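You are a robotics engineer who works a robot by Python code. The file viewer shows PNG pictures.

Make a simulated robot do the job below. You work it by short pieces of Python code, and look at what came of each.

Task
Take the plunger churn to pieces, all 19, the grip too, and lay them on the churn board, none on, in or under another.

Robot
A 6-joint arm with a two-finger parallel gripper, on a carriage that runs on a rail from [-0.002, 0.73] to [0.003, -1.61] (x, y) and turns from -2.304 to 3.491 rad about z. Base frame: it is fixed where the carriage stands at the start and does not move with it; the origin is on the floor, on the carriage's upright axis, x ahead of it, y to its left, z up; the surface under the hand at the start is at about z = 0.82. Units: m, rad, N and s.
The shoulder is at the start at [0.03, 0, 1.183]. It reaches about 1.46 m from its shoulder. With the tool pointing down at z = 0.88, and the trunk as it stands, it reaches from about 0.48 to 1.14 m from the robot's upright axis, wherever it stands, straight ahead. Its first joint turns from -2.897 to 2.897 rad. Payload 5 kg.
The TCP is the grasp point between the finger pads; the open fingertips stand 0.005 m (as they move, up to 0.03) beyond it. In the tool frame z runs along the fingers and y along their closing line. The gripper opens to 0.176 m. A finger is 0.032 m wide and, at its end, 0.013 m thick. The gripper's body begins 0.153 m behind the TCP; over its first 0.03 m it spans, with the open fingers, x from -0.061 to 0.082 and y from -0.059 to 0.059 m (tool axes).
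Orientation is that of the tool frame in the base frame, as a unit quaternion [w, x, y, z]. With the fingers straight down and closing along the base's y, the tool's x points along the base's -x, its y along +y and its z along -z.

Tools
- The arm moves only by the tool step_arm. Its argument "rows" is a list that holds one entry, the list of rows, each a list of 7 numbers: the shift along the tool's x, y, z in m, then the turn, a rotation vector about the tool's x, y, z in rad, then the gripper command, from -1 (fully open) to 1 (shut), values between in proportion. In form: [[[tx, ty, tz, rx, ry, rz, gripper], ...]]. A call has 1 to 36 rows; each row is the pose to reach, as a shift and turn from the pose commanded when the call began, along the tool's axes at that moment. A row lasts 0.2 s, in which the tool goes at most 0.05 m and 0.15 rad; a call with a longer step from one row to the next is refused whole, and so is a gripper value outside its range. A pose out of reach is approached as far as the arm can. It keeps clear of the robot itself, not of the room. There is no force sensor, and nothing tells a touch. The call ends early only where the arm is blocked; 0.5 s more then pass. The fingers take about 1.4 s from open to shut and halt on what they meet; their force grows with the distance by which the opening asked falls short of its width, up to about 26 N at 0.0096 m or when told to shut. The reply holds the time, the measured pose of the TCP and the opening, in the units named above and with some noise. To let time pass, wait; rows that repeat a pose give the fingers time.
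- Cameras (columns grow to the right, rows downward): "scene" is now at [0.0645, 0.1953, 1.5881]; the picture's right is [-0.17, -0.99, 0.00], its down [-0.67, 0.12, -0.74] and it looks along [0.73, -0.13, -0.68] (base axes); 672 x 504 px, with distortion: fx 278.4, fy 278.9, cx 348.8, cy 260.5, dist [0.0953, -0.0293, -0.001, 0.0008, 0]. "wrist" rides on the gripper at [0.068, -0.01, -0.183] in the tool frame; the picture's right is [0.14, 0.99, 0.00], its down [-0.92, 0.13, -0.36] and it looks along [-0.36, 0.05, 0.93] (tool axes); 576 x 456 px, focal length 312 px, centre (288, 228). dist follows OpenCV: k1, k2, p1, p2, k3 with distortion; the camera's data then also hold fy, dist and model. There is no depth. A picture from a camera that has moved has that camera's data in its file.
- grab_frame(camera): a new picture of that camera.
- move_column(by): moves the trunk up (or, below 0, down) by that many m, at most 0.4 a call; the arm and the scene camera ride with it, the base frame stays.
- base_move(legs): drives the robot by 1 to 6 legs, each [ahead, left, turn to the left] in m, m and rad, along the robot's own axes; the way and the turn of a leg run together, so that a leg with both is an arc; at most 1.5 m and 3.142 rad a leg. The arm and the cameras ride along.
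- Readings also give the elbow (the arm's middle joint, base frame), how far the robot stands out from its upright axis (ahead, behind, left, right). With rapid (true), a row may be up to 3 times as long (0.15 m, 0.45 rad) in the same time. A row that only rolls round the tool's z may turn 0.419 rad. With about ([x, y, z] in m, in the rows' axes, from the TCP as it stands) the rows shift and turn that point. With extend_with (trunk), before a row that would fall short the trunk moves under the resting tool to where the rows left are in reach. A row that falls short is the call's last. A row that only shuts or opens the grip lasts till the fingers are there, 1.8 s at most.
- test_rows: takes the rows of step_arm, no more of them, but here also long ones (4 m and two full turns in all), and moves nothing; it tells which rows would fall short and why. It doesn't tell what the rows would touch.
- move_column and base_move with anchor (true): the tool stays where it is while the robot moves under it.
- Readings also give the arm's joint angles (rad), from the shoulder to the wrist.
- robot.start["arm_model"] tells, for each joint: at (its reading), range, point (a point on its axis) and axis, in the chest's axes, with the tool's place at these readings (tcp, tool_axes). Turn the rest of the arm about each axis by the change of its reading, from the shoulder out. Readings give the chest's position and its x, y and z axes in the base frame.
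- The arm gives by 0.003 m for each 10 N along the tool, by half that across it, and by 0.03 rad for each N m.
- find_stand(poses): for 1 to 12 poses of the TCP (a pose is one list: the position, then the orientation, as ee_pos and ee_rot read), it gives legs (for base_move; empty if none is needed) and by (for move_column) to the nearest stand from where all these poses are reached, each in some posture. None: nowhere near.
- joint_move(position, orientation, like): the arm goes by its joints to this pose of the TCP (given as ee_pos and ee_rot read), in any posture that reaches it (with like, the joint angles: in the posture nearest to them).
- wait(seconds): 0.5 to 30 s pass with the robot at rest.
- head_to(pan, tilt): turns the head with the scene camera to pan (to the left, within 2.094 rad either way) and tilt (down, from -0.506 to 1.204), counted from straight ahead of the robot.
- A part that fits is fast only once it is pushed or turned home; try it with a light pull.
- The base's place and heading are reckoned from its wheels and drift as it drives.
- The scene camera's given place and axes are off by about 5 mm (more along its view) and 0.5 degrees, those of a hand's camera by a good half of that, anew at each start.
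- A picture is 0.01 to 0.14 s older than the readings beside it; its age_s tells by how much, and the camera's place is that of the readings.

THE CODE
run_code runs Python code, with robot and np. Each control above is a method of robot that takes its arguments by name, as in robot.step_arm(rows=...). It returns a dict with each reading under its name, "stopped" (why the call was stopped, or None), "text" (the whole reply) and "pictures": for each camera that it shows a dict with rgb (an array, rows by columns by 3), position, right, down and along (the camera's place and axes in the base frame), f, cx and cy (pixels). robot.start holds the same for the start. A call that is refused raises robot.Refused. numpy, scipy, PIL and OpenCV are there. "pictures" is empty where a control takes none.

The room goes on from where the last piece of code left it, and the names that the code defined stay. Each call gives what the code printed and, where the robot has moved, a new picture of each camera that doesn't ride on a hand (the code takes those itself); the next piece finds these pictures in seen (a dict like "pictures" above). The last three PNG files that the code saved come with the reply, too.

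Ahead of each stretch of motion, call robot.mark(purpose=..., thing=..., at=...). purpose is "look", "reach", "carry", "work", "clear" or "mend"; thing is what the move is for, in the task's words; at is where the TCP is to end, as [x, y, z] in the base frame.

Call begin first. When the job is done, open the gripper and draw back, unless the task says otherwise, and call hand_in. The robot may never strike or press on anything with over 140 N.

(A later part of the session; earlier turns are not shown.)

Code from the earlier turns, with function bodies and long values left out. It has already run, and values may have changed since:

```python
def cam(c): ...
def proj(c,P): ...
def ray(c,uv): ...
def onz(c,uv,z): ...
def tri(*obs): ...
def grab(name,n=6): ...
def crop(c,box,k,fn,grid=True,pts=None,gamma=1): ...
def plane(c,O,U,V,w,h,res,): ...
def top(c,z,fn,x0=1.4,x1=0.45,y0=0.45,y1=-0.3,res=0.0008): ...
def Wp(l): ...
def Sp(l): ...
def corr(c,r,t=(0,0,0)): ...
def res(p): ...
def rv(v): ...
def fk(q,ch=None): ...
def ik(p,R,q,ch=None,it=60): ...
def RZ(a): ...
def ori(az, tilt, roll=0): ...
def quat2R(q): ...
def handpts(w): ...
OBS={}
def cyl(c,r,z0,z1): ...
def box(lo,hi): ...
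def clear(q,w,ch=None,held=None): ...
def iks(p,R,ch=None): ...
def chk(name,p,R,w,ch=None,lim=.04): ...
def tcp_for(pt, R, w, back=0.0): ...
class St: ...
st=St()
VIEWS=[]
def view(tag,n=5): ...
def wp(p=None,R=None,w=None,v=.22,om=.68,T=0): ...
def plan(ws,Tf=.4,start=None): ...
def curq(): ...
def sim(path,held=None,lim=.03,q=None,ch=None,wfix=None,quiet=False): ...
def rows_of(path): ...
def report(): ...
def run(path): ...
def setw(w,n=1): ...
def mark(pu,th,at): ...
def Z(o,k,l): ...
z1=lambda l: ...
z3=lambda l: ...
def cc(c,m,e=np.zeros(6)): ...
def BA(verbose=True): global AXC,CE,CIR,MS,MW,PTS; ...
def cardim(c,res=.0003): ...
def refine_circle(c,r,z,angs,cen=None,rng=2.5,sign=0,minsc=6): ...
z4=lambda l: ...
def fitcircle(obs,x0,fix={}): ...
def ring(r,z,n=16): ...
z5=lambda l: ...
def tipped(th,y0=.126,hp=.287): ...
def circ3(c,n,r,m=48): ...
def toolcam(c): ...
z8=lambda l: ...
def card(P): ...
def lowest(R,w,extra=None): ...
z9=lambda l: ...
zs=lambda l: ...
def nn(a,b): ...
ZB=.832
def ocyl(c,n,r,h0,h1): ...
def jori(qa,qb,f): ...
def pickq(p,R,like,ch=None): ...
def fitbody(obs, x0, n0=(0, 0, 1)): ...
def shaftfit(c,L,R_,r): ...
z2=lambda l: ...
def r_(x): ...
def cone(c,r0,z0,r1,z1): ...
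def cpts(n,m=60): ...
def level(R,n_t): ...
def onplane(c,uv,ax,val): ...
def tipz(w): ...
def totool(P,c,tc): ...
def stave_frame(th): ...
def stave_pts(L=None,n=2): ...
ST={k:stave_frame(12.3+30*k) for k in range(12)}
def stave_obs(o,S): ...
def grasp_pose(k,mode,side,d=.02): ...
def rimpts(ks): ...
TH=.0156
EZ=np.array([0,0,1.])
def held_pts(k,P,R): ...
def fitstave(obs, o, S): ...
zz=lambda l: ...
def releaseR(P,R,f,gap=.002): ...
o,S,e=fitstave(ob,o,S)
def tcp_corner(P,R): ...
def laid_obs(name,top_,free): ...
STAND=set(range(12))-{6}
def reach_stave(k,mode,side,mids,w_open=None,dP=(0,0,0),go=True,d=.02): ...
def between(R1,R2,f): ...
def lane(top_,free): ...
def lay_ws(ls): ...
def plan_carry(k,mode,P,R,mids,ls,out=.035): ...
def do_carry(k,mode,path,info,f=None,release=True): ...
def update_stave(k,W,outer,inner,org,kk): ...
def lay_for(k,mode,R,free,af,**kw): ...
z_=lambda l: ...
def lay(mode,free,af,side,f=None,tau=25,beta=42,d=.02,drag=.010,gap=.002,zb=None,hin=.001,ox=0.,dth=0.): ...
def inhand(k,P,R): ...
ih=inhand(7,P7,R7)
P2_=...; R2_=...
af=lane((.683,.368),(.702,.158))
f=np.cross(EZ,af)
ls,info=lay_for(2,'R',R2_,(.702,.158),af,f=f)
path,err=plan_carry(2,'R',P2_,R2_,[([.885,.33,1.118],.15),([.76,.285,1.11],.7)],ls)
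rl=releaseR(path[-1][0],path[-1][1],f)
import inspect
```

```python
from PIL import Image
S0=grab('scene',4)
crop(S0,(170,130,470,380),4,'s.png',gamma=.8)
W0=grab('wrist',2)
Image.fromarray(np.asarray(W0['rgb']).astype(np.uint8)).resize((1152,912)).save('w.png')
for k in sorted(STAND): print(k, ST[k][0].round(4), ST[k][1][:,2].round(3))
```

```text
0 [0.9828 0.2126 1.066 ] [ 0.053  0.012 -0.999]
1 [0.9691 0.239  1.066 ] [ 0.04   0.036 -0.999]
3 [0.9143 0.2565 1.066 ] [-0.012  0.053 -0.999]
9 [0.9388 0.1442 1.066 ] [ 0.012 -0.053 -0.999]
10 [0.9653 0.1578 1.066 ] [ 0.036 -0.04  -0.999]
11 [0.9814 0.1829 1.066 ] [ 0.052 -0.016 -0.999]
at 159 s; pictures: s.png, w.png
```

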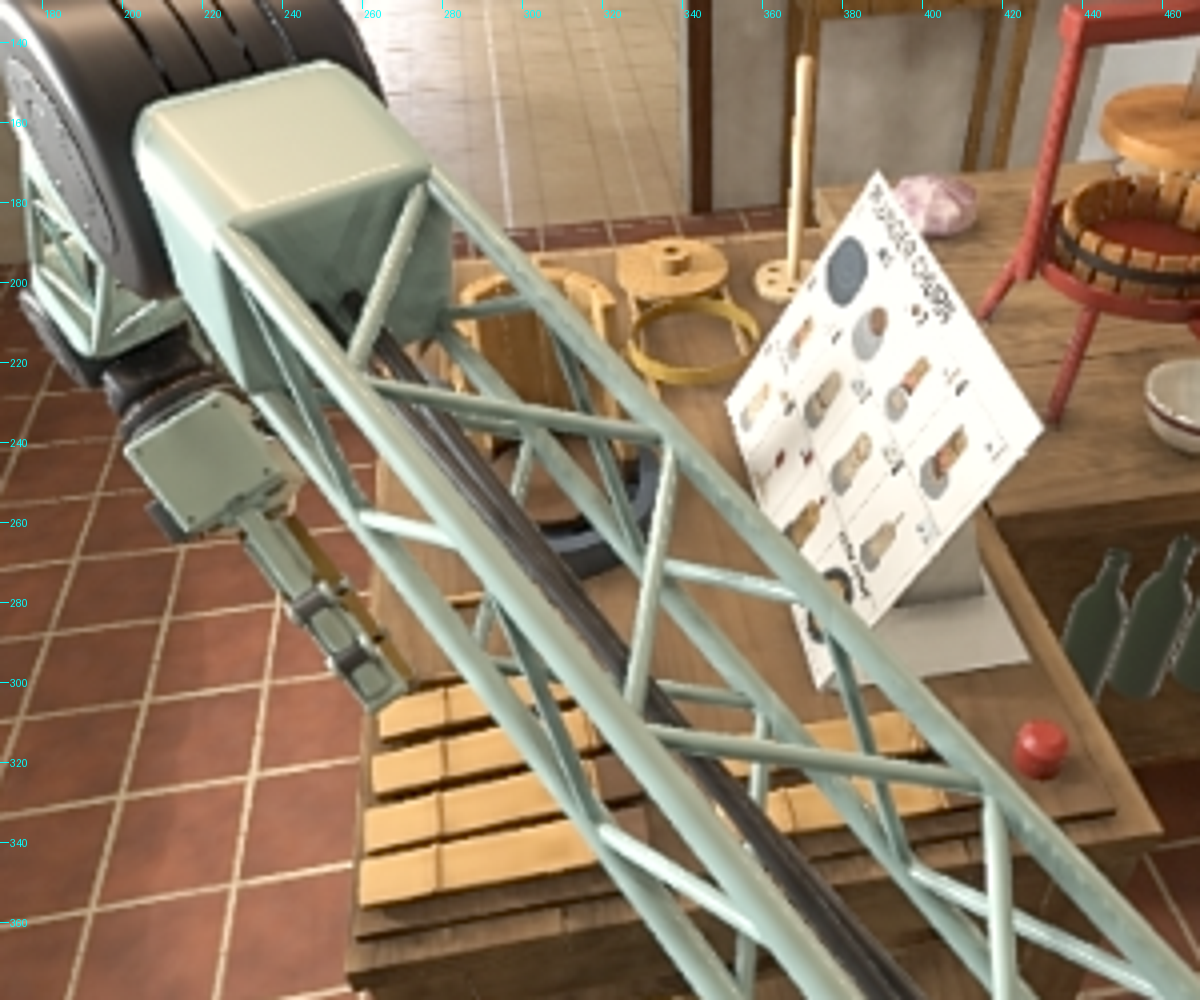

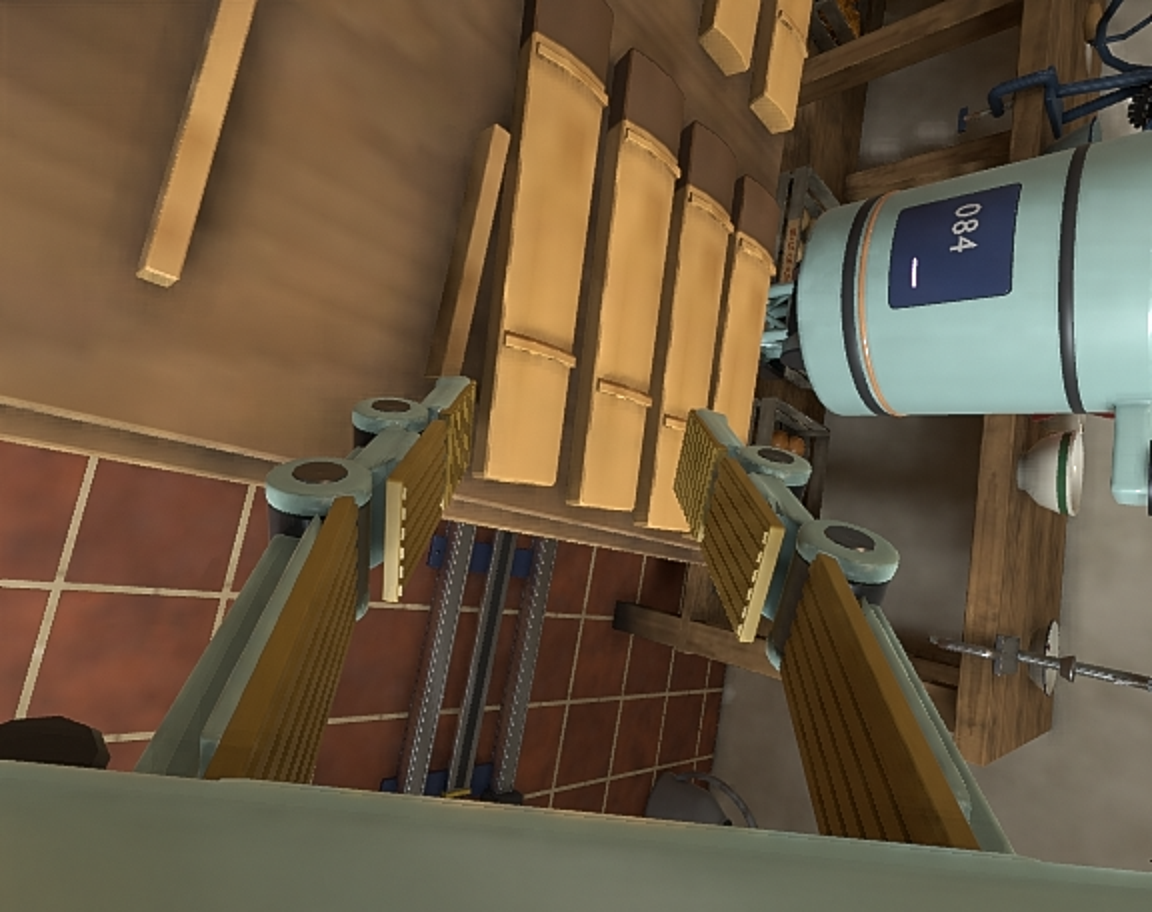

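```python
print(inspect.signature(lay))
print(curq().round(2))
for side in (1,-1):
    P,R=grasp_pose(3,'T',side);P=P-ST[3][1][:,0]*.006
    print('side',side);chk('g',P,R,.054)
    af=lane((.765,.366),(.765,.156));f=np.cross(EZ,af)
    ls,info=lay_for(3,'T',R,(.765,.156),af,f=f,zb=ZB+.0005,**inhand(3,P,R))
    print(ls[0][0].round(3),ls[-1][0].round(3))
    chk('l0',ls[0][0],ls[0][1],.037);chk('l1',ls[-1][0],ls[-1][1],.046)
```

```text
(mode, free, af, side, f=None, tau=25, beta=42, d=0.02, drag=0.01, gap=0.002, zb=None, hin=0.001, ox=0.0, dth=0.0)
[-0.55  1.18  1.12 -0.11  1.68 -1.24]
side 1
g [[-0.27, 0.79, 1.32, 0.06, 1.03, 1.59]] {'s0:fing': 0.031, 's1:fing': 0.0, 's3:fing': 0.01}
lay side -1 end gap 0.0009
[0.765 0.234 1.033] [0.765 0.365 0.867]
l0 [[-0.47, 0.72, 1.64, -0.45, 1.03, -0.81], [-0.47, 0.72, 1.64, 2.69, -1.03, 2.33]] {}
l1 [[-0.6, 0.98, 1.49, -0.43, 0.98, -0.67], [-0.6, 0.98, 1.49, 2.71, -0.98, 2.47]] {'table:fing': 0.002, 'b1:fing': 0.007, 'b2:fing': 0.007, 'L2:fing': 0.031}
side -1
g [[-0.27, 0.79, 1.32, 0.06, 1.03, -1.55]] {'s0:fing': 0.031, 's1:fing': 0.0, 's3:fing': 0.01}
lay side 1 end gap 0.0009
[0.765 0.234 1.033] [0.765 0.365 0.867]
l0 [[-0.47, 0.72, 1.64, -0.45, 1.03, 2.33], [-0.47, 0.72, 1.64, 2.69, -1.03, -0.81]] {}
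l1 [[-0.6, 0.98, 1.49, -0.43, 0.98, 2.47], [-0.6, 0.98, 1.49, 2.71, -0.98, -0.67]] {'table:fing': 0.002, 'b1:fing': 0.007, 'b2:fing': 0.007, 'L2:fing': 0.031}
at 159 s; pictures: none, as the robot has not moved
```

```python
k=3;side=-1
for du,dt,wo in [(.006,0,.054),(.006,0,.05),(.005,.002,.05),(.004,.002,.05),(.004,0.002,.052)]:
    P,R=grasp_pose(3,'T',side);P=P-ST[3][1][:,0]*du+ST[3][1][:,1]*dt
    print(du,dt,wo,end=' ');chk('g',P,R,wo)
print(ST[3][1].round(3))
P,R=grasp_pose(3,'T',side);P=P-ST[3][1][:,0]*.005
af=lane((.765,.146),(.765,.356));f=np.cross(EZ,af)
ls,info=lay_for(3,'T',R,(.765,.356),af,f=f,zb=ZB+.0005,**inhand(3,P,R))
print(ls[0][0].round(3),ls[-1][0].round(3))
chk('l0',ls[0][0],ls[0][1],.037);chk('l1',ls[-1][0],ls[-1][1],.046)
```

```text
0.006 0 0.054 g [[-0.27, 0.79, 1.32, 0.06, 1.03, -1.55]] {'s0:fing': 0.031, 's1:fing': 0.0, 's3:fing': 0.01}
0.006 0 0.05 g [[-0.27, 0.79, 1.32, 0.06, 1.03, -1.55]] {'s0:fing': 0.032, 's1:fing': 0.001, 's3:fing': 0.009}
0.005 0.002 0.05 g [[-0.27, 0.79, 1.31, 0.06, 1.04, -1.55]] {'s0:fing': 0.032, 's1:fing': 0.001, 's3:fing': 0.008}
0.004 0.002 0.05 g [[-0.27, 0.79, 1.31, 0.06, 1.04, -1.55]] {'s0:fing': 0.033, 's1:fing': 0.002, 's3:fing': 0.009}
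0.004 0.002 0.052 g [[-0.27, 0.79, 1.31, 0.06, 1.04, -1.55]] {'s0:fing': 0.033, 's1:fing': 0.001, 's3:fing': 0.01}
[[-0.213  0.977 -0.012]
 [ 0.976  0.213  0.053]
 [ 0.054  0.    -0.999]]
lay side 1 end gap 0.0009
[0.765 0.279 1.034] [0.765 0.148 0.868]
l0 [[-0.19, 0.64, 1.84, -2.44, -0.7, 1.21], [-0.19, 0.64, 1.84, 0.7, 0.7, -1.93]] {}
l1 [[-0.01, 0.83, 1.91, 0.88, 0.58, -2.36], [-0.01, 0.83, 1.91, -2.26, -0.58, 0.79]] {'table:fing': 0.002, 'foot:fing': 0.02, 'L2:fing': 0.011}
at 159 s; pictures: none, as the robot has not moved
```

```python
k=3;side=-1;S_=ST[3][1]
dP=-S_[:,0]*.005-S_[:,1]*.0025
P,R=grasp_pose(3,'T',side)
mids=[wp(st.p+[.008,0,.04],v=.15),wp([.77,.315,1.06],between(st.R,R,.55),w=.06),wp([.875,.27,1.135],between(st.R,R,.92),w=.052)]
P,R=reach_stave(3,'T',side,mids,w_open=.052,dP=dP,go=False)
```

```text
rows 15 err 0.0000 maxdq [0.04 0.09 0.07 0.03 0.11 0.05] qend [-0.27  0.78  1.33  0.06  1.03 -1.55] min|q6| 1.03 minq4 1.11 {'table:fing': (0.008, 0), 's1:fing': (0.003, 14), 's3:fing': (0.009, 14), 'b1:fing': (0.008, 0), 'L2:fing': (0.009, 0)}
at 159 s; pictures: none, as the robot has not moved
```

```python
P,R=reach_stave(3,'T',side,mids,w_open=.052,dP=dP)
```

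```text
rows 15 err 0.0000 maxdq [0.04 0.09 0.07 0.03 0.11 0.05] qend [-0.27  0.78  1.33  0.06  1.03 -1.55] min|q6| 1.03 minq4 1.11 {'table:fing': (0.008, 0), 's1:fing': (0.003, 14), 's3:fing': (0.009, 14), 'b1:fing': (0.008, 0), 'L2:fing': (0.009, 0)}
t 162.7 pos [0.9105, 0.2604, 1.0758] dp [-0.0003 -0.0008 -0.0007] dr [0.001 0.004 0.001] width 0.0525 q [-0.27  0.78  1.32  0.06  1.03 -1.55] chest [0.0006, -0.0008, 1.1828] stopped None
at 163 s; pictures: scene, w.png
```

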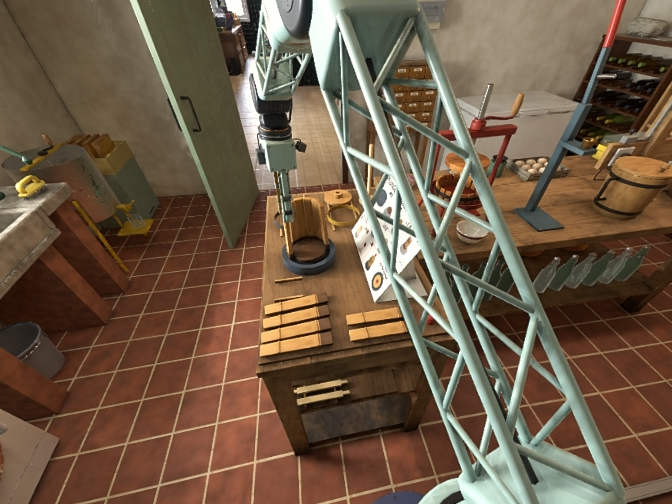

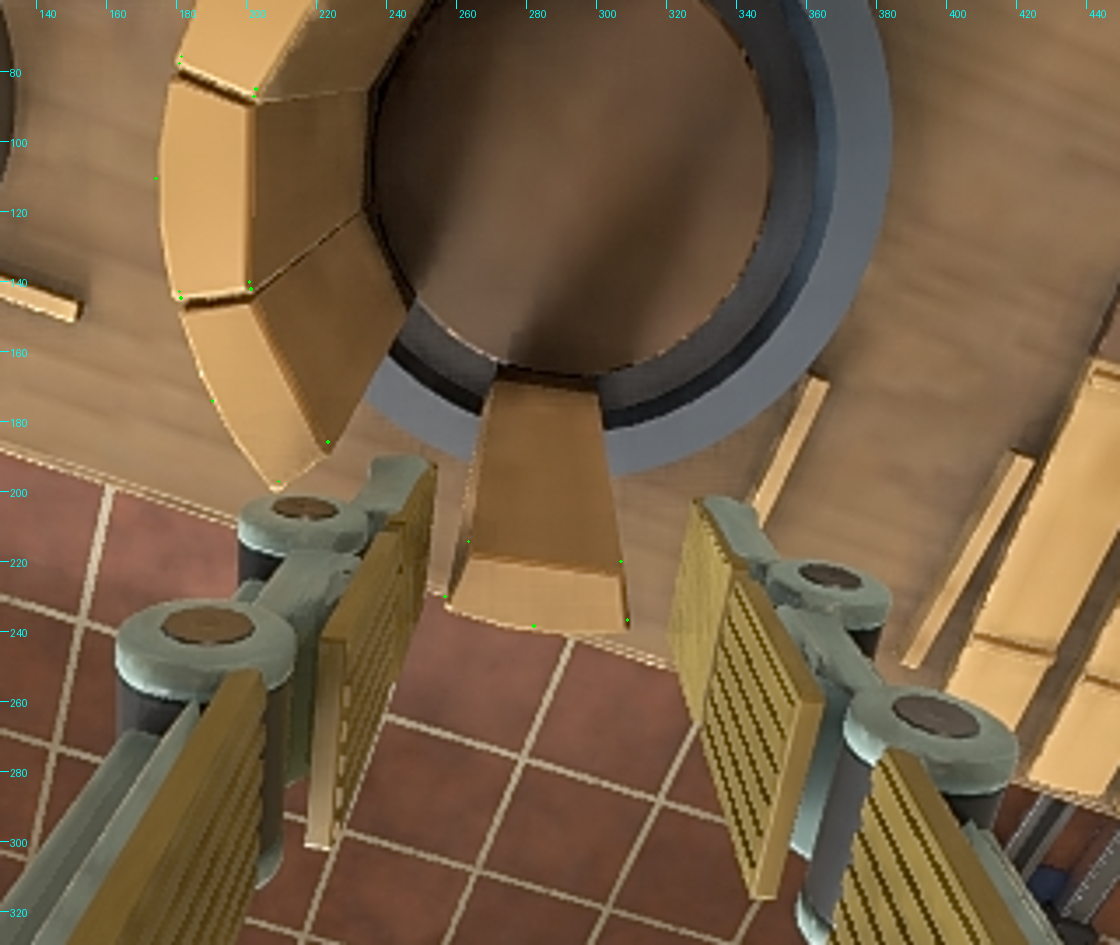

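```python
update_stave(3,st.W,[(447,607),(629,628)],[(468,555),(621,574)],(130,60),3.5)
ih=inhand(3,P,R);print(ih)
# the pads centre it across
o,S=ST[3];dy=(R.T@(o-P))[1];ST[3]=(o-R[:,1]*dy,S)
af=lane((.767,.146),(.767,.356));f=np.cross(EZ,af)
ls,info=lay_for(3,'T',R,(.767,.356),af,f=f,zb=ZB+.0005,**ih)
print(ls[0][0].round(3),ls[-1][0].round(3),info['o'].round(3))
path,err=plan_carry(3,'T',P,R,[([.85,.285,1.112],.35),([.785,.282,1.085],.85)],ls,out=.01)
```

```text
Traceback (most recent call last):
  File "code96", line 2, in <module>
    update_stave(3,st.W,[(447,607),(629,628)],[(468,555),(621,574)],(130,60),3.5)
    ~~~~~~~~~~~~^^^^^^^^^^^^^^^^^^^^^^^^^^^^^^^^^^^^^^^^^^^^^^^^^^^^^^^^^^^^^^^^^
  File "code76", line 3, in update_stave
    tc=toolcam(W);o,S=ST[k];B=stave_pts()
  File "code24", line 6, in toolcam
    return cc(dict(position=W0['R'].T@(np.array(W0['position'])-W0['p']),right=W0['R'].T@W0['right'],down=W0['R'].T@W0['down'],along=W0['R'].T@W0['along'],f=W0['f'],cx=288.,cy=228.,rgb=c['rgb']),MW)
                            ~~^^^^^
KeyError: 'R'
at 163 s; pictures: none, as the robot has not moved
```

```python
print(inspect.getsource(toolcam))
import types
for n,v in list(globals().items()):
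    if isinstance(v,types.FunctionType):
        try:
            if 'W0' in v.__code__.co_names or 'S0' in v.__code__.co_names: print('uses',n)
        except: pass
from scipy.spatial.transform import Rotation as Rot
for c in VIEWS:
    Rc=c['R'].T@np.c_[c['right'],c['down'],c['along']]
    print(c['tag'],(c['R'].T@(np.array(c['position'])-c['p'])).round(4),Rot.from_matrix(Rc).as_rotvec().round(4))
```

```text
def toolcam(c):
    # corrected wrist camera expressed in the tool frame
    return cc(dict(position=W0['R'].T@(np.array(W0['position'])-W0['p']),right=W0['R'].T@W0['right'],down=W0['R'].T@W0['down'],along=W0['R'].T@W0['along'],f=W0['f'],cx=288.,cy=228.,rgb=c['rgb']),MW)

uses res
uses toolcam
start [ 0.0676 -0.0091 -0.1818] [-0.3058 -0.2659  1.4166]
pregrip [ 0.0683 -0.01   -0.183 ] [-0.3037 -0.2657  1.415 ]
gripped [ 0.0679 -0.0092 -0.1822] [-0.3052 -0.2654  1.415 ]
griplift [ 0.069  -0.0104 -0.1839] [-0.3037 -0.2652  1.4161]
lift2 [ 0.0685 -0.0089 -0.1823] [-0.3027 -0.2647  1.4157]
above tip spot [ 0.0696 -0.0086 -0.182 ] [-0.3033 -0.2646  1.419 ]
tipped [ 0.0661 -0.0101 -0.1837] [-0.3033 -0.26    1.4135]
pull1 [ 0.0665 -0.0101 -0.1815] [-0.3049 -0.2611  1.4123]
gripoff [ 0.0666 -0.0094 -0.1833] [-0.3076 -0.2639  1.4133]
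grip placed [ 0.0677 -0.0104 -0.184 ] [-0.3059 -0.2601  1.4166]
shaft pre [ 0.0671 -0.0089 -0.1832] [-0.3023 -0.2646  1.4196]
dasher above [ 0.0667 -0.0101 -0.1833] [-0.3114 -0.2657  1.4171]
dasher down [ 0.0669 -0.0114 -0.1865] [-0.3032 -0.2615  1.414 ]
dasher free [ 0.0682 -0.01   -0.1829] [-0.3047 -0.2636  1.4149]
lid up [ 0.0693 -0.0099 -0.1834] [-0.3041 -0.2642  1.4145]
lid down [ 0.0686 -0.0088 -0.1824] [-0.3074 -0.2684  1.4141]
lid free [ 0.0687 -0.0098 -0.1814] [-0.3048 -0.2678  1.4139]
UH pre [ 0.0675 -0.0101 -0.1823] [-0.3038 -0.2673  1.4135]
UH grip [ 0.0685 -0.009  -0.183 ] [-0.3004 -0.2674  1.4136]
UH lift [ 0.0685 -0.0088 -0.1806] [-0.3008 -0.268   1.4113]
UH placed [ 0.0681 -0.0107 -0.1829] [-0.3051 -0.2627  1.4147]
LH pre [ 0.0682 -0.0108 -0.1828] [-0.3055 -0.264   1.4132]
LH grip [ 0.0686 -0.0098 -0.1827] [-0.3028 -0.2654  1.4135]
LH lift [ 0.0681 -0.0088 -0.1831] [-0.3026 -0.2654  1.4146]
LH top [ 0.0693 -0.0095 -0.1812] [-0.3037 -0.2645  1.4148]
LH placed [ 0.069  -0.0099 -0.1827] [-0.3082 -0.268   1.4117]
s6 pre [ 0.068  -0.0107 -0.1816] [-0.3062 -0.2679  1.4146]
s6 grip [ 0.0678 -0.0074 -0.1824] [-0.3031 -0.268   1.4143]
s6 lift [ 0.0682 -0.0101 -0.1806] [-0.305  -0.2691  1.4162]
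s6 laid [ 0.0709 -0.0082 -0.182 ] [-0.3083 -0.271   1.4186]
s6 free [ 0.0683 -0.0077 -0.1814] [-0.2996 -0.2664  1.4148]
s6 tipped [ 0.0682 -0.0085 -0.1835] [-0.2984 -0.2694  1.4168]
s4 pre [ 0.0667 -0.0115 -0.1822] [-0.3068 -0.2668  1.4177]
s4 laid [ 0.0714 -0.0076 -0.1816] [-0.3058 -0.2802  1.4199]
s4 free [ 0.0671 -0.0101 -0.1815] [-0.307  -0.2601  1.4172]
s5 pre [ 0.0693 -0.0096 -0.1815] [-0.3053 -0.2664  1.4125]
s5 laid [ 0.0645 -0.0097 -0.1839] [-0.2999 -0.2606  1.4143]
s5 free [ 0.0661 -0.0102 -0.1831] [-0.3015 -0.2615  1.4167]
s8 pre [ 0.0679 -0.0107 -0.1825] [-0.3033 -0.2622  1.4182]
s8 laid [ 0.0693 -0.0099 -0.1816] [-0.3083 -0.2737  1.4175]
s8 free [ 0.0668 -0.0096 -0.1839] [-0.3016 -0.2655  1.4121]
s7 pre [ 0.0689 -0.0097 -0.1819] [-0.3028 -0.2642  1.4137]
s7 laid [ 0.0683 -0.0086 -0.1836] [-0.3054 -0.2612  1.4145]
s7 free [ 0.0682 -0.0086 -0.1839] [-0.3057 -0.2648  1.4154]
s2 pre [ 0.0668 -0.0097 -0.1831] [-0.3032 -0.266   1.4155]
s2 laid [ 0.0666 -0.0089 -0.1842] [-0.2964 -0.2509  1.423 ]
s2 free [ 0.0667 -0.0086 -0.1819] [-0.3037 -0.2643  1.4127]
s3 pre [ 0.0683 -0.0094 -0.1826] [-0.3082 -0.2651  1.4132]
at 163 s; pictures: none, as the robot has not moved
```

```python
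pp=np.median([c['R'].T@(np.array(c['position'])-c['p']) for c in VIEWS],0)
rr=np.median([Rot.from_matrix(c['R'].T@np.c_[c['right'],c['down'],c['along']]).as_rotvec() for c in VIEWS],0)
Rc=Rot.from_rotvec(rr).as_matrix()
W0=dict(R=np.eye(3),p=np.zeros(3),position=pp,right=Rc[:,0],down=Rc[:,1],along=Rc[:,2],f=VIEWS[0]['f'])
print(pp,rr)
update_stave(3,st.W,[(447,607),(629,628)],[(468,555),(621,574)],(130,60),3.5)
ih=inhand(3,P,R);print(ih)
o,S=ST[3];dy=(R.T@(o-P))[1];print('dy',dy);ST[3]=(o-R[:,1]*dy,S)
af=lane((.767,.146),(.767,.356));f=np.cross(EZ,af)
ls,info=lay_for(3,'T',R,(.767,.356),af,f=f,zb=ZB+.0005,**ih)
print(ls[0][0].round(3),ls[-1][0].round(3),info['o'].round(3))
path,err=plan_carry(3,'T',P,R,[([.85,.285,1.112],.35),([.785,.282,1.085],.85)],ls,out=.01)
```

```text
[ 0.0682 -0.0097 -0.1826] [-0.3039 -0.2653  1.4147]
shift out/across 0.0019 0.0005 [[0.0135, 0.0184, 0.0], [0.0131, -0.0176, -0.0], [0.0023, 0.0155, 0.0], [0.0021, -0.0142, -0.0]]
{'ox': -0.007637699175417023, 'dth': -0.5076180659302947}
dy -0.0030036024762952565
lay side 1 end gap 0.0009
[0.767 0.279 1.034] [0.767 0.146 0.867] [0.767 0.146 0.833]
rows 8 err 0.0000 maxdq [0.03 0.05 0.15 0.18 0.1  0.13] qend [-0.19  0.62  1.83  0.67  0.73 -1.9 ] min|q6| 0.73 minq4 1.30 {'foot:held': (-0.015, 0), 's1:fing': (0.009, 0)}
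rows 11 err 0.0000 maxdq [0.03 0.03 0.02 0.03 0.02 0.05] qend [-0.01  0.84  1.91  0.88  0.58 -2.35] min|q6| 0.58 minq4 1.83 {'table:fing': (0.002, 10)}
at 163 s; pictures: none, as the robot has not moved
```

```python
ok=do_carry(3,'T',path,info,f);print(ok)
```

```text
t 163.7 pos [0.9108, 0.2605, 1.076] dp [ 0.     -0.0007 -0.0005] dr [0.001 0.004 0.001] width 0.0379 q [-0.27  0.78  1.32  0.06  1.03 -1.55] chest [0.0006, -0.0008, 1.1828] stopped None
t 167.9 pos [0.7671, 0.1473, 0.8664] dp [ 0.0001  0.0011 -0.0006] dr [0. 0. 0.] width 0.0379 q [-0.01  0.84  1.9   0.88  0.58 -2.35] chest [0.0005, -0.0008, 1.1828] stopped None
t 168.7 pos [0.7673, 0.1477, 0.8664] dp [ 0.0003  0.0015 -0.0006] dr [-0.     0.002  0.002] width 0.0462 q [-0.01  0.84  1.9   0.87  0.58 -2.35] chest [0.0006, -0.0008, 1.1828] stopped None
True
at 169 s; pictures: scene, w0.png, w.png
```

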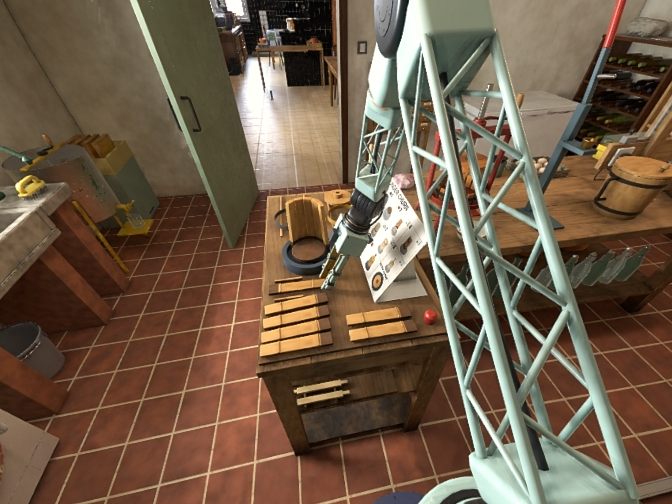

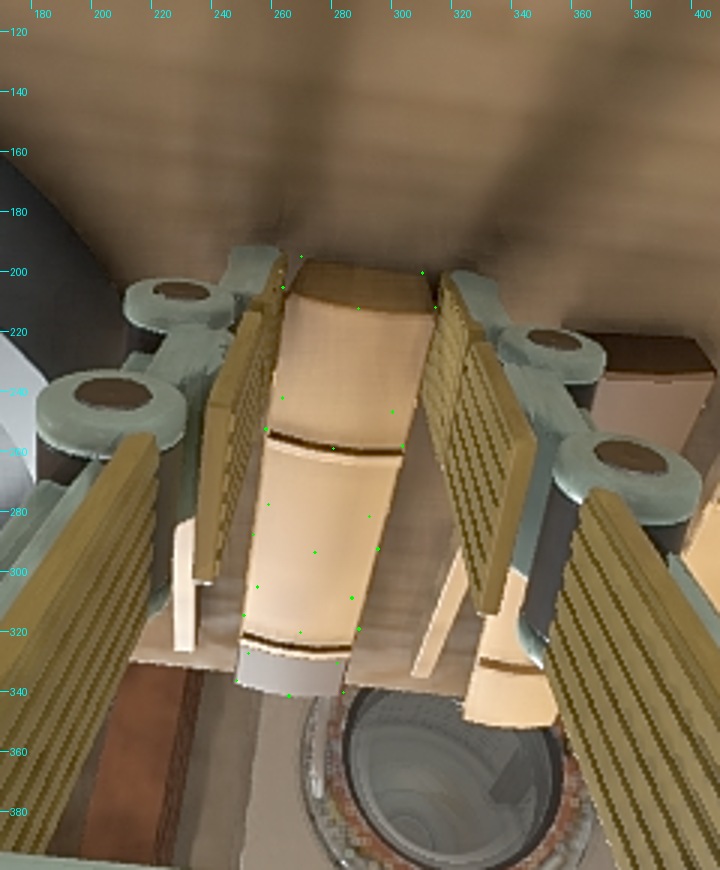

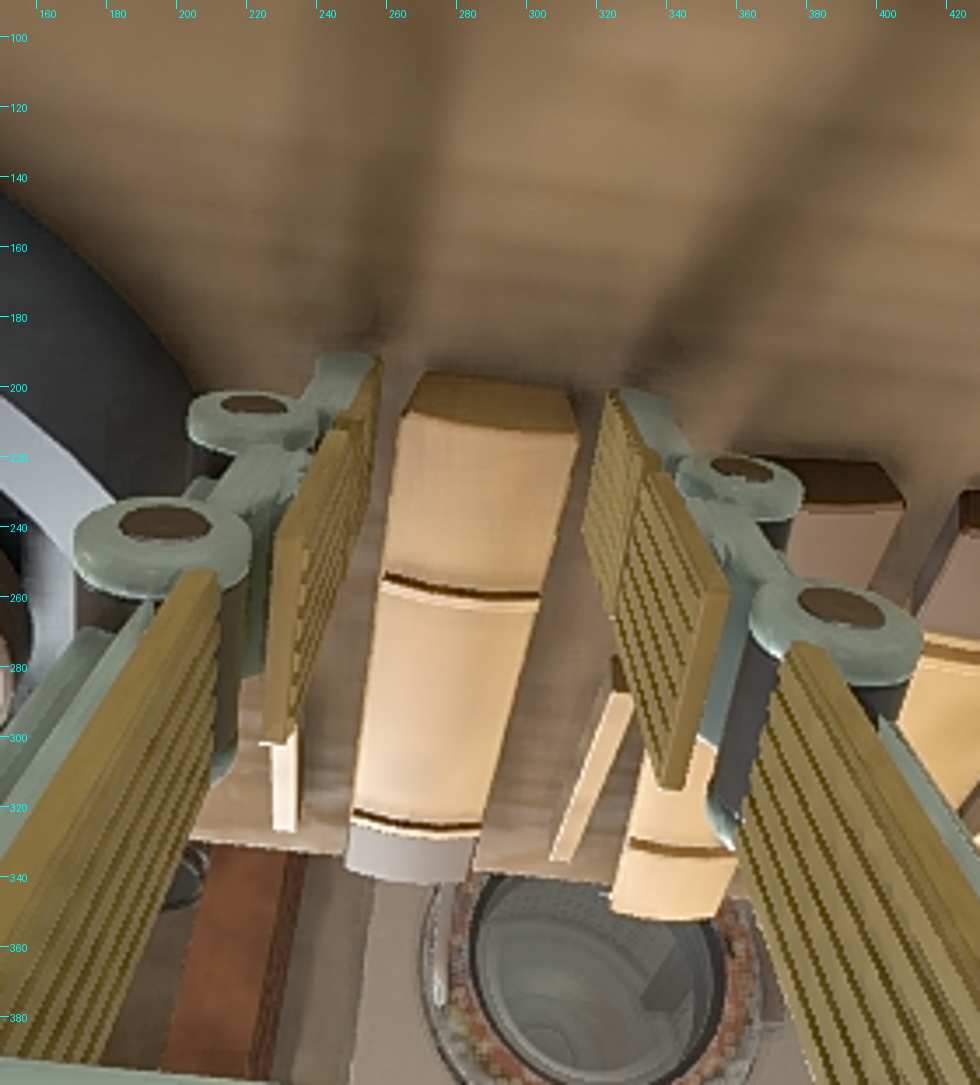

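```python
laid_obs('L3',(.767,.147),(.767,.357))
fy=np.array([0,1.,0])
for k,(tp,fr) in [(0,((.632,.050),(.842,.046))),(10,((.628,.105),(.838,.101)))]:
  for side in (1,-1):
    P,R=grasp_pose(k,'R',side);print('k',k,'side',side);chk('g',P,R,.036,lim=.015)
    af=lane(tp,fr)
    ls,info=lay_for(k,'R',R,fr,af,f=np.cross(EZ,af),**inhand(k,P,R))
    print(ls[0][0].round(3),ls[-1][0].round(3))
    chk('l0',ls[0][0],ls[0][1],TH,lim=.02);chk('l1',ls[-1][0],ls[-1][1],TH,lim=.02)
    rel=releaseR(*ls[-1],fy);chk('rel',*rel[-1],lim=.02)
```

```text
k 0 side 1
g [[-0.22, 0.86, 1.16, -0.0, 1.06, -1.56]] {'s0:fing': 0.01, 's1:fing': 0.009, 's11:fing': 0.009}
lay side 1 end gap 0.0054
[0.776 0.022 1.038] [0.641 0.059 0.871]
l0 [[-0.04, 0.49, 2.16, -0.54, 0.06, 0.61], [-0.04, 0.49, 2.16, 2.6, -0.06, -2.53]] {}
l1 [[-0.51, 0.87, 2.33, -1.69, 0.84, 2.08], [-0.51, 0.87, 2.33, 1.45, -0.84, -1.06]] {'table:fing': 0.002, 'L7:fing': 0.014}
rel [[-0.52, 0.83, 2.33, -1.65, 0.83, 2.03], [-0.52, 0.83, 2.33, 1.49, -0.83, -1.11]] {'table:fing': 0.002, 'L7:fing': 0.018}
k 0 side -1
g [[-0.22, 0.86, 1.16, -0.0, 1.06, 1.58]] {'s0:fing': 0.01, 's1:fing': 0.009, 's11:fing': 0.009}
lay side -1 end gap 0.0054
[0.776 0.022 1.038] [0.641 0.059 0.871]
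l0 [[-0.04, 0.49, 2.16, -0.54, 0.06, -2.53], [-0.04, 0.49, 2.16, 2.6, -0.06, 0.61]] {}
l1 [[-0.51, 0.87, 2.33, -1.69, 0.84, -1.06], [-0.51, 0.87, 2.33, 1.45, -0.84, 2.08]] {'table:fing': 0.002, 'L7:fing': 0.014}
rel [[-0.52, 0.83, 2.33, -1.65, 0.83, -1.11], [-0.52, 0.83, 2.33, 1.49, -0.83, 2.03]] {'table:fing': 0.002, 'L7:fing': 0.018}
k 10 side 1
g [[-0.18, 0.82, 1.24, -0.05, 1.05, -0.53]] {'s9:fing': 0.009, 's10:fing': 0.01, 's11:fing': 0.009}
lay side 1 end gap 0.0054
[0.772 0.077 1.038] [0.637 0.114 0.871]
l0 [[-0.14, 0.49, 2.16, -0.88, 0.09, 1.03], [-0.14, 0.49, 2.16, 2.26, -0.09, -2.11]] {}
l1 [[-0.6, 0.87, 2.27, -1.56, 0.83, 2.01], [-0.6, 0.87, 2.27, 1.59, -0.83, -1.13]] {'table:fing': 0.002, 'L4:fing': 0.018, 'L8:fing': 0.015, 'L7:fing': 0.02}
rel [[-0.6, 0.84, 2.27, -1.52, 0.83, 1.97], [-0.6, 0.84, 2.27, 1.62, -0.83, -1.18]] {'table:fing': 0.002, 'L4:fing': 0.011, 'L8:fing': 0.008, 'L2:fing': 0.02}
k 10 side -1
g [[-0.18, 0.82, 1.24, -0.05, 1.05, 2.61]] {'s9:fing': 0.009, 's10:fing': 0.01, 's11:fing': 0.009}
lay side -1 end gap 0.0054
[0.772 0.077 1.038] [0.637 0.114 0.871]
l0 [[-0.14, 0.49, 2.16, -0.88, 0.09, -2.11], [-0.14, 0.49, 2.16, 2.26, -0.09, 1.03]] {}
l1 [[-0.6, 0.87, 2.27, -1.56, 0.83, -1.13], [-0.6, 0.87, 2.27, 1.59, -0.83, 2.01]] {'table:fing': 0.002, 'L4:fing': 0.018, 'L8:fing': 0.015, 'L7:fing': 0.02}
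rel [[-0.6, 0.84, 2.27, -1.52, 0.83, -1.18], [-0.6, 0.84, 2.27, 1.62, -0.83, 1.97]] {'table:fing': 0.002, 'L4:fing': 0.011, 'L8:fing': 0.008, 'L2:fing': 0.02}
at 169 s; pictures: none, as the robot has not moved
```

```python
k=0;side=1
P,R=grasp_pose(k,'R',side)
mids=[wp(st.p+[0,-.012,.04],v=.15),wp([.80,.145,1.04],between(st.R,R,.5),w=.04),wp([.87,.17,1.125],between(st.R,R,.8),w=.036),wp([.955,.205,1.14],between(st.R,R,.97))]
ws=list(mids)+[wp(P-R[:,2]*.055,R,w=.036),wp(P,v=.09)]
s=sim(plan(ws,Tf=.5),lim=.02);qg=s['q']
tp,fr=(.634,.050),(.844,.046);af=lane(tp,fr);f=np.cross(EZ,af)
for tau in (16,18,20):
    ls,info=lay_for(k,'R',R,fr,af,f=f,tau=tau,**inhand(k,P,R))
    print(ls[0][0].round(3),ls[-1][0].round(3))
    s=sim(plan(lay_ws(ls)[1:],Tf=.3,start=(ls[0][0]+[0,0,.025],ls[0][1],0.)),q=[q for q in iks(ls[0][0]+[0,0,.025],ls[0][1]) if q[4]>0][0],wfix=TH,lim=.015)
    print(s['qs'].round(2))
```

```text
rows 16 err 0.0000 maxdq [0.03 0.06 0.13 0.15 0.08 0.14] qend [-0.22  0.86  1.16 -0.    1.06 -1.56] min|q6| 0.58 minq4 1.14 {'table:fing': (0.008, 0), 'foot:fing': (0.019, 0), 's0:fing': (0.01, 13), 's1:fing': (0.009, 15), 's11:fing': (0.009, 15), 'L2:fing': (0.014, 0), 'L3:fing': (0.007, 0)}
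lay side 1 end gap 0.0038
[0.811 0.022 1.047] [0.646 0.06  0.871]
rows 14 err 0.0000 maxdq [0.09 0.06 0.07 0.44 0.11 0.47] qend [-0.48  0.86  2.21 -1.38  0.79  1.76] min|q6| 0.22 minq4 1.95 {'table:fing': (0.002, 13)}
[[-0.04  0.51  1.95 -0.05  0.41  0.12]
 [-0.04  0.52  1.95 -0.05  0.4   0.12]
 [-0.04  0.53  1.97 -0.06  0.37  0.12]
 [-0.04  0.52  2.02 -0.07  0.32  0.14]
 [-0.04  0.5   2.09 -0.08  0.27  0.16]
 [-0.07  0.5   2.15 -0.23  0.22  0.31]
 [-0.13  0.51  2.19 -0.67  0.23  0.79]
 [-0.22  0.54  2.22 -1.04  0.31  1.21]
 [-0.3   0.59  2.23 -1.22  0.41  1.45]
 [-0.37  0.65  2.23 -1.3   0.52  1.58]
 [-0.42  0.7   2.23 -1.33  0.61  1.65]
 [-0.45  0.75  2.22 -1.35  0.68  1.69]
 [-0.47  0.8   2.21 -1.36  0.74  1.72]
 [-0.48  0.84  2.21 -1.38  0.77  1.75]
 [-0.48  0.86  2.21 -1.38  0.79  1.76]]
lay side 1 end gap 0.0041
[0.803 0.022 1.046] [0.646 0.06  0.871]
rows 14 err 0.0000 maxdq [0.09 0.06 0.06 0.57 0.12 0.6 ] qend [-0.49  0.86  2.24 -1.45  0.79  1.83] min|q6| 0.17 minq4 1.99 {'table:fing': (0.002, 13)}
[[-0.04  0.5   1.99 -0.07  0.34  0.13]
 [-0.04  0.5   2.   -0.07  0.33  0.14]
 [-0.04  0.52  2.01 -0.08  0.3   0.14]
 [-0.04  0.51  2.06 -0.09  0.26  0.16]
 [-0.04  0.5   2.12 -0.12  0.21  0.19]
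 [-0.07  0.49  2.18 -0.33  0.17  0.42]
 [-0.14  0.51  2.22 -0.9   0.19  1.02]
 [-0.22  0.54  2.24 -1.23  0.29  1.4 ]
 [-0.31  0.59  2.26 -1.36  0.41  1.59]
 [-0.38  0.65  2.26 -1.41  0.53  1.69]
 [-0.42  0.71  2.26 -1.42  0.61  1.74]
 [-0.46  0.76  2.25 -1.43  0.68  1.77]
 [-0.48  0.8   2.24 -1.43  0.74  1.8 ]
 [-0.49  0.84  2.24 -1.45  0.78  1.82]
 [-0.49  0.86  2.24 -1.45  0.79  1.83]]
lay side 1 end gap 0.0046
[0.796 0.022 1.044] [0.645 0.059 0.871]
rows 14 err 0.0000 maxdq [0.08 0.06 0.06 0.6  0.12 0.64] qend [-0.49  0.86  2.26 -1.52  0.8   1.9 ] min|q6| 0.12 minq4 2.04 {'table:fing': (0.002, 13)}
[[-0.04  0.48  2.04 -0.09  0.28  0.16]
 [-0.04  0.49  2.04 -0.1   0.27  0.16]
 [-0.04  0.5   2.06 -0.11  0.24  0.17]
 [-0.04  0.5   2.1  -0.13  0.19  0.2 ]
 [-0.05  0.49  2.16 -0.19  0.14  0.26]
 [-0.08  0.49  2.21 -0.65  0.12  0.74]
 [-0.15  0.51  2.25 -1.25  0.19  1.38]
 [-0.24  0.54  2.27 -1.44  0.3   1.62]
 [-0.32  0.59  2.28 -1.51  0.42  1.74]
 [-0.39  0.66  2.29 -1.52  0.54  1.81]
 [-0.43  0.71  2.28 -1.52  0.62  1.84]
 [-0.46  0.76  2.27 -1.51  0.69  1.86]
 [-0.49  0.81  2.27 -1.51  0.75  1.87]
 [-0.49  0.85  2.26 -1.52  0.79  1.9 ]
 [-0.49  0.86  2.26 -1.52  0.8   1.9 ]]
at 169 s; pictures: none, as the robot has not moved
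```

```python
src=inspect.getsource(lay).replace("dth=0.):","dth=0.,b0=40):").replace("(th-40)/(the-3-40)","(th-b0)/(the-3-b0)")
exec(src,globals())
for tau,b0 in ((18,10),(18,0),(20,0),(20,-10)):
    ls,info=lay_for(k,'R',R,fr,af,f=f,tau=tau,b0=b0,**inhand(k,P,R))
    print(tau,b0,ls[0][0].round(3),ls[-1][0].round(3))
    path,err=plan_carry(k,'R',P,R,[([.99,.13,1.118],.3),([.89,.075,1.10],.75)],ls) if False else (None,0)
    s=sim(plan(lay_ws(ls)[1:],Tf=.3,start=(ls[0][0]+[0,0,.025],ls[0][1],0.)),q=[q for q in iks(ls[0][0]+[0,0,.025],ls[0][1]) if q[4]>0][0],wfix=TH,lim=.015)
    print(s['qs'][:,3].round(2))
```

```text
lay side 1 end gap 0.0041
18 10 [0.804 0.038 1.045] [0.646 0.06  0.871]
rows 14 err 0.0000 maxdq [0.06 0.05 0.04 0.23 0.06 0.25] qend [-0.49  0.86  2.24 -1.45  0.79  1.83] min|q6| 0.33 minq4 1.98 {'table:fing': (0.002, 13)}
[-0.32 -0.33 -0.38 -0.56 -0.79 -0.98 -1.12 -1.22 -1.29 -1.35 -1.38 -1.4  -1.42 -1.44 -1.45]
lay side 1 end gap 0.0041
18 0 [0.804 0.054 1.043] [0.646 0.06  0.871]
rows 14 err 0.0000 maxdq [0.05 0.05 0.04 0.16 0.05 0.19] qend [-0.49  0.86  2.24 -1.45  0.79  1.83] min|q6| 0.39 minq4 1.97 {'table:fing': (0.002, 13)}
[-0.51 -0.53 -0.58 -0.71 -0.87 -1.01 -1.13 -1.21 -1.28 -1.33 -1.37 -1.39 -1.42 -1.44 -1.45]
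lay side 1 end gap 0.0046
20 0 [0.797 0.058 1.041] [0.645 0.059 0.871]
rows 13 err 0.0000 maxdq [0.05 0.05 0.04 0.16 0.06 0.19] qend [-0.49  0.86  2.26 -1.52  0.8   1.9 ] min|q6| 0.36 minq4 2.01 {'table:fing': (0.002, 12)}
[-0.65 -0.67 -0.74 -0.89 -1.05 -1.18 -1.27 -1.34 -1.4  -1.44 -1.46 -1.48 -1.51 -1.52]
lay side 1 end gap 0.0046
20 -10 [0.798 0.07  1.039] [0.645 0.059 0.871]
rows 13 err 0.0000 maxdq [0.05 0.05 0.04 0.13 0.05 0.16] qend [-0.49  0.86  2.26 -1.52  0.8   1.9 ] min|q6| 0.41 minq4 2.00 {'table:fing': (0.002, 12)}
[-0.76 -0.78 -0.83 -0.96 -1.08 -1.18 -1.26 -1.33 -1.39 -1.43 -1.46 -1.48 -1.51 -1.52]
at 169 s; pictures: none, as the robot has not moved
```

```python
k=0;side=1
P,R=grasp_pose(k,'R',side)
mids=[wp(st.p+[0,-.012,.04],v=.15),wp([.80,.145,1.04],between(st.R,R,.5),w=.04),wp([.87,.17,1.125],between(st.R,R,.8),w=.036),wp([.955,.205,1.14],between(st.R,R,.97))]
P,R=reach_stave(k,'R',side,mids)
```

```text
rows 16 err 0.0000 maxdq [0.03 0.06 0.13 0.15 0.08 0.14] qend [-0.22  0.86  1.16 -0.    1.07 -1.56] min|q6| 0.58 minq4 1.14 {'table:fing': (0.008, 0), 's0:fing': (0.01, 13), 's1:fing': (0.009, 15), 's11:fing': (0.009, 15), 'L3:fing': (0.007, 0)}
t 172.3 pos [0.9895, 0.2117, 1.075] dp [-0.0005 -0.0025 -0.0002] dr [-0.001  0.006  0.002] width 0.0369 q [-0.22  0.86  1.16  0.    1.07 -1.57] chest [0.0007, -0.0009, 1.1828] stopped None
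at 172 s; pictures: scene, w.png
```

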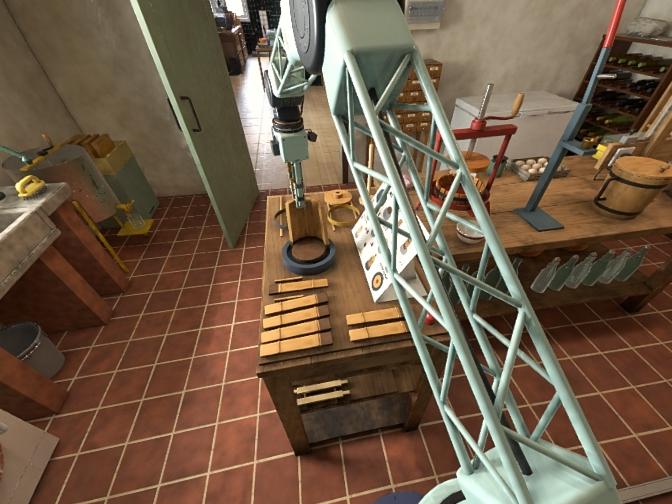

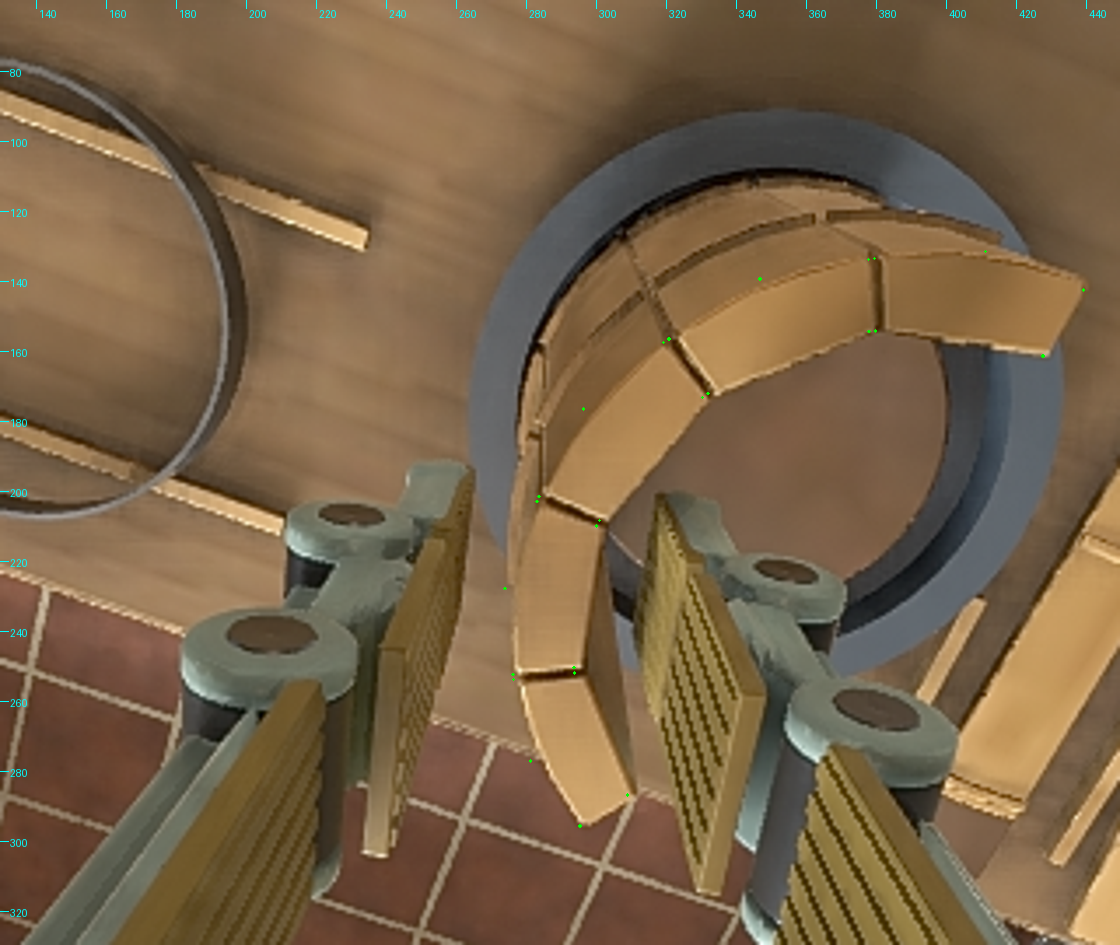

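```python
update_stave(0,st.W,[(545,497),(520,675)],[(606,525),(585,668)],(130,60),3.5)
ih=inhand(0,P,R);print(ih)
tp,fr=(.634,.050),(.844,.046);af=lane(tp,fr);f=np.cross(EZ,af)
ls,info=lay_for(k,'R',R,fr,af,f=f,tau=20,b0=0,**ih)
print(ls[0][0].round(3),ls[-1][0].round(3))
path,err=plan_carry(k,'R',P,R,[([1.025,.15,1.12],.2),([.975,.085,1.12],.45),([.88,.062,1.10],.78)],ls)
hp=held_pts(k,P,R)
for p,r,_ in path[:14]: print(p.round(3),(hp[-5:]@r.T+p).mean(0).round(3))
```

```text
shift out/across 0.0007 -0.0012 [[0.0128, 0.0174, -0.0], [0.0128, -0.0196, -0.0], [0.0007, 0.0136, 0.0], [0.0002, -0.0163, -0.0]]
{'ox': -0.001124277868507638, 'dth': 0.33732225814003836}
lay side 1 end gap 0.0049
[0.795 0.058 1.04 ] [0.644 0.059 0.871]
rows 19 err 0.0000 maxdq [0.03 0.04 0.09 0.13 0.08 0.28] qend [-0.18  0.52  2.03 -0.73  0.36  0.84] min|q6| 0.36 minq4 1.01 {'table:held': (0.006, 18), 'foot:held': (-0.015, 0), 's1:fing': (-0.001, 1), 's1:held': (-0.002, 1), 's11:fing': (-0.001, 1), 's11:held': (-0.001, 1)}
rows 11 err 0.0000 maxdq [0.05 0.05 0.05 0.17 0.06 0.2 ] qend [-0.49  0.86  2.26 -1.52  0.8   1.91] min|q6| 0.36 minq4 2.03 {'table:fing': (0.002, 10)}
[0.99  0.214 1.079] [1.002 0.217 0.86 ]
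[0.99  0.214 1.093] [1.002 0.217 0.874]
[0.994 0.215 1.111] [1.006 0.218 0.893]
[1.013 0.218 1.118] [1.025 0.221 0.899]
[1.024 0.206 1.119] [1.039 0.209 0.901]
[1.025 0.18  1.12 ] [1.046 0.184 0.902]
[1.023 0.154 1.12 ] [1.051 0.159 0.903]
[1.012 0.133 1.12 ] [1.046 0.138 0.904]
[0.998 0.114 1.12 ] [1.038 0.117 0.905]
[0.983 0.095 1.12 ] [1.029 0.097 0.906]
[0.965 0.083 1.118] [1.017 0.081 0.905]
[0.943 0.077 1.113] [1.    0.072 0.902]
[0.922 0.072 1.109] [0.984 0.062 0.899]
[0.9   0.067 1.104] [0.966 0.052 0.896]
at 172 s; pictures: none, as the robot has not moved
```

```python
ok=do_carry(k,'R',path,info,f);print(ok)
Image.fromarray(np.asarray(st.Wf['rgb']).astype(np.uint8)).resize((1152,912)).save('w.png')
```

```text
t 173.0 pos [0.9894, 0.2118, 1.0751] dp [-0.0006 -0.0024 -0.0001] dr [-0.     0.003  0.001] width 0.0157 q [-0.22  0.86  1.16  0.    1.07 -1.57] chest [0.0006, -0.0008, 1.1828] stopped None
t 179.5 pos [0.6441, 0.0594, 0.8714] dp [0.0005 0.0002 0.0001] dr [ 0.004 -0.013  0.002] width 0.0159 q [-0.5   0.86  2.27 -1.54  0.8   1.93] chest [0.0004, -0.0009, 1.1829] stopped None
t 180.7 pos [0.6435, 0.0628, 0.8913] dp [-0.0002 -0.0004 -0.0009] dr [-0.001 -0.003 -0.001] width 0.0759 q [-0.5   0.82  2.27 -1.49  0.8   1.87] chest [0.0007, -0.0007, 1.1828] stopped None
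True
at 181 s; pictures: scene, w0.png, w.png
```

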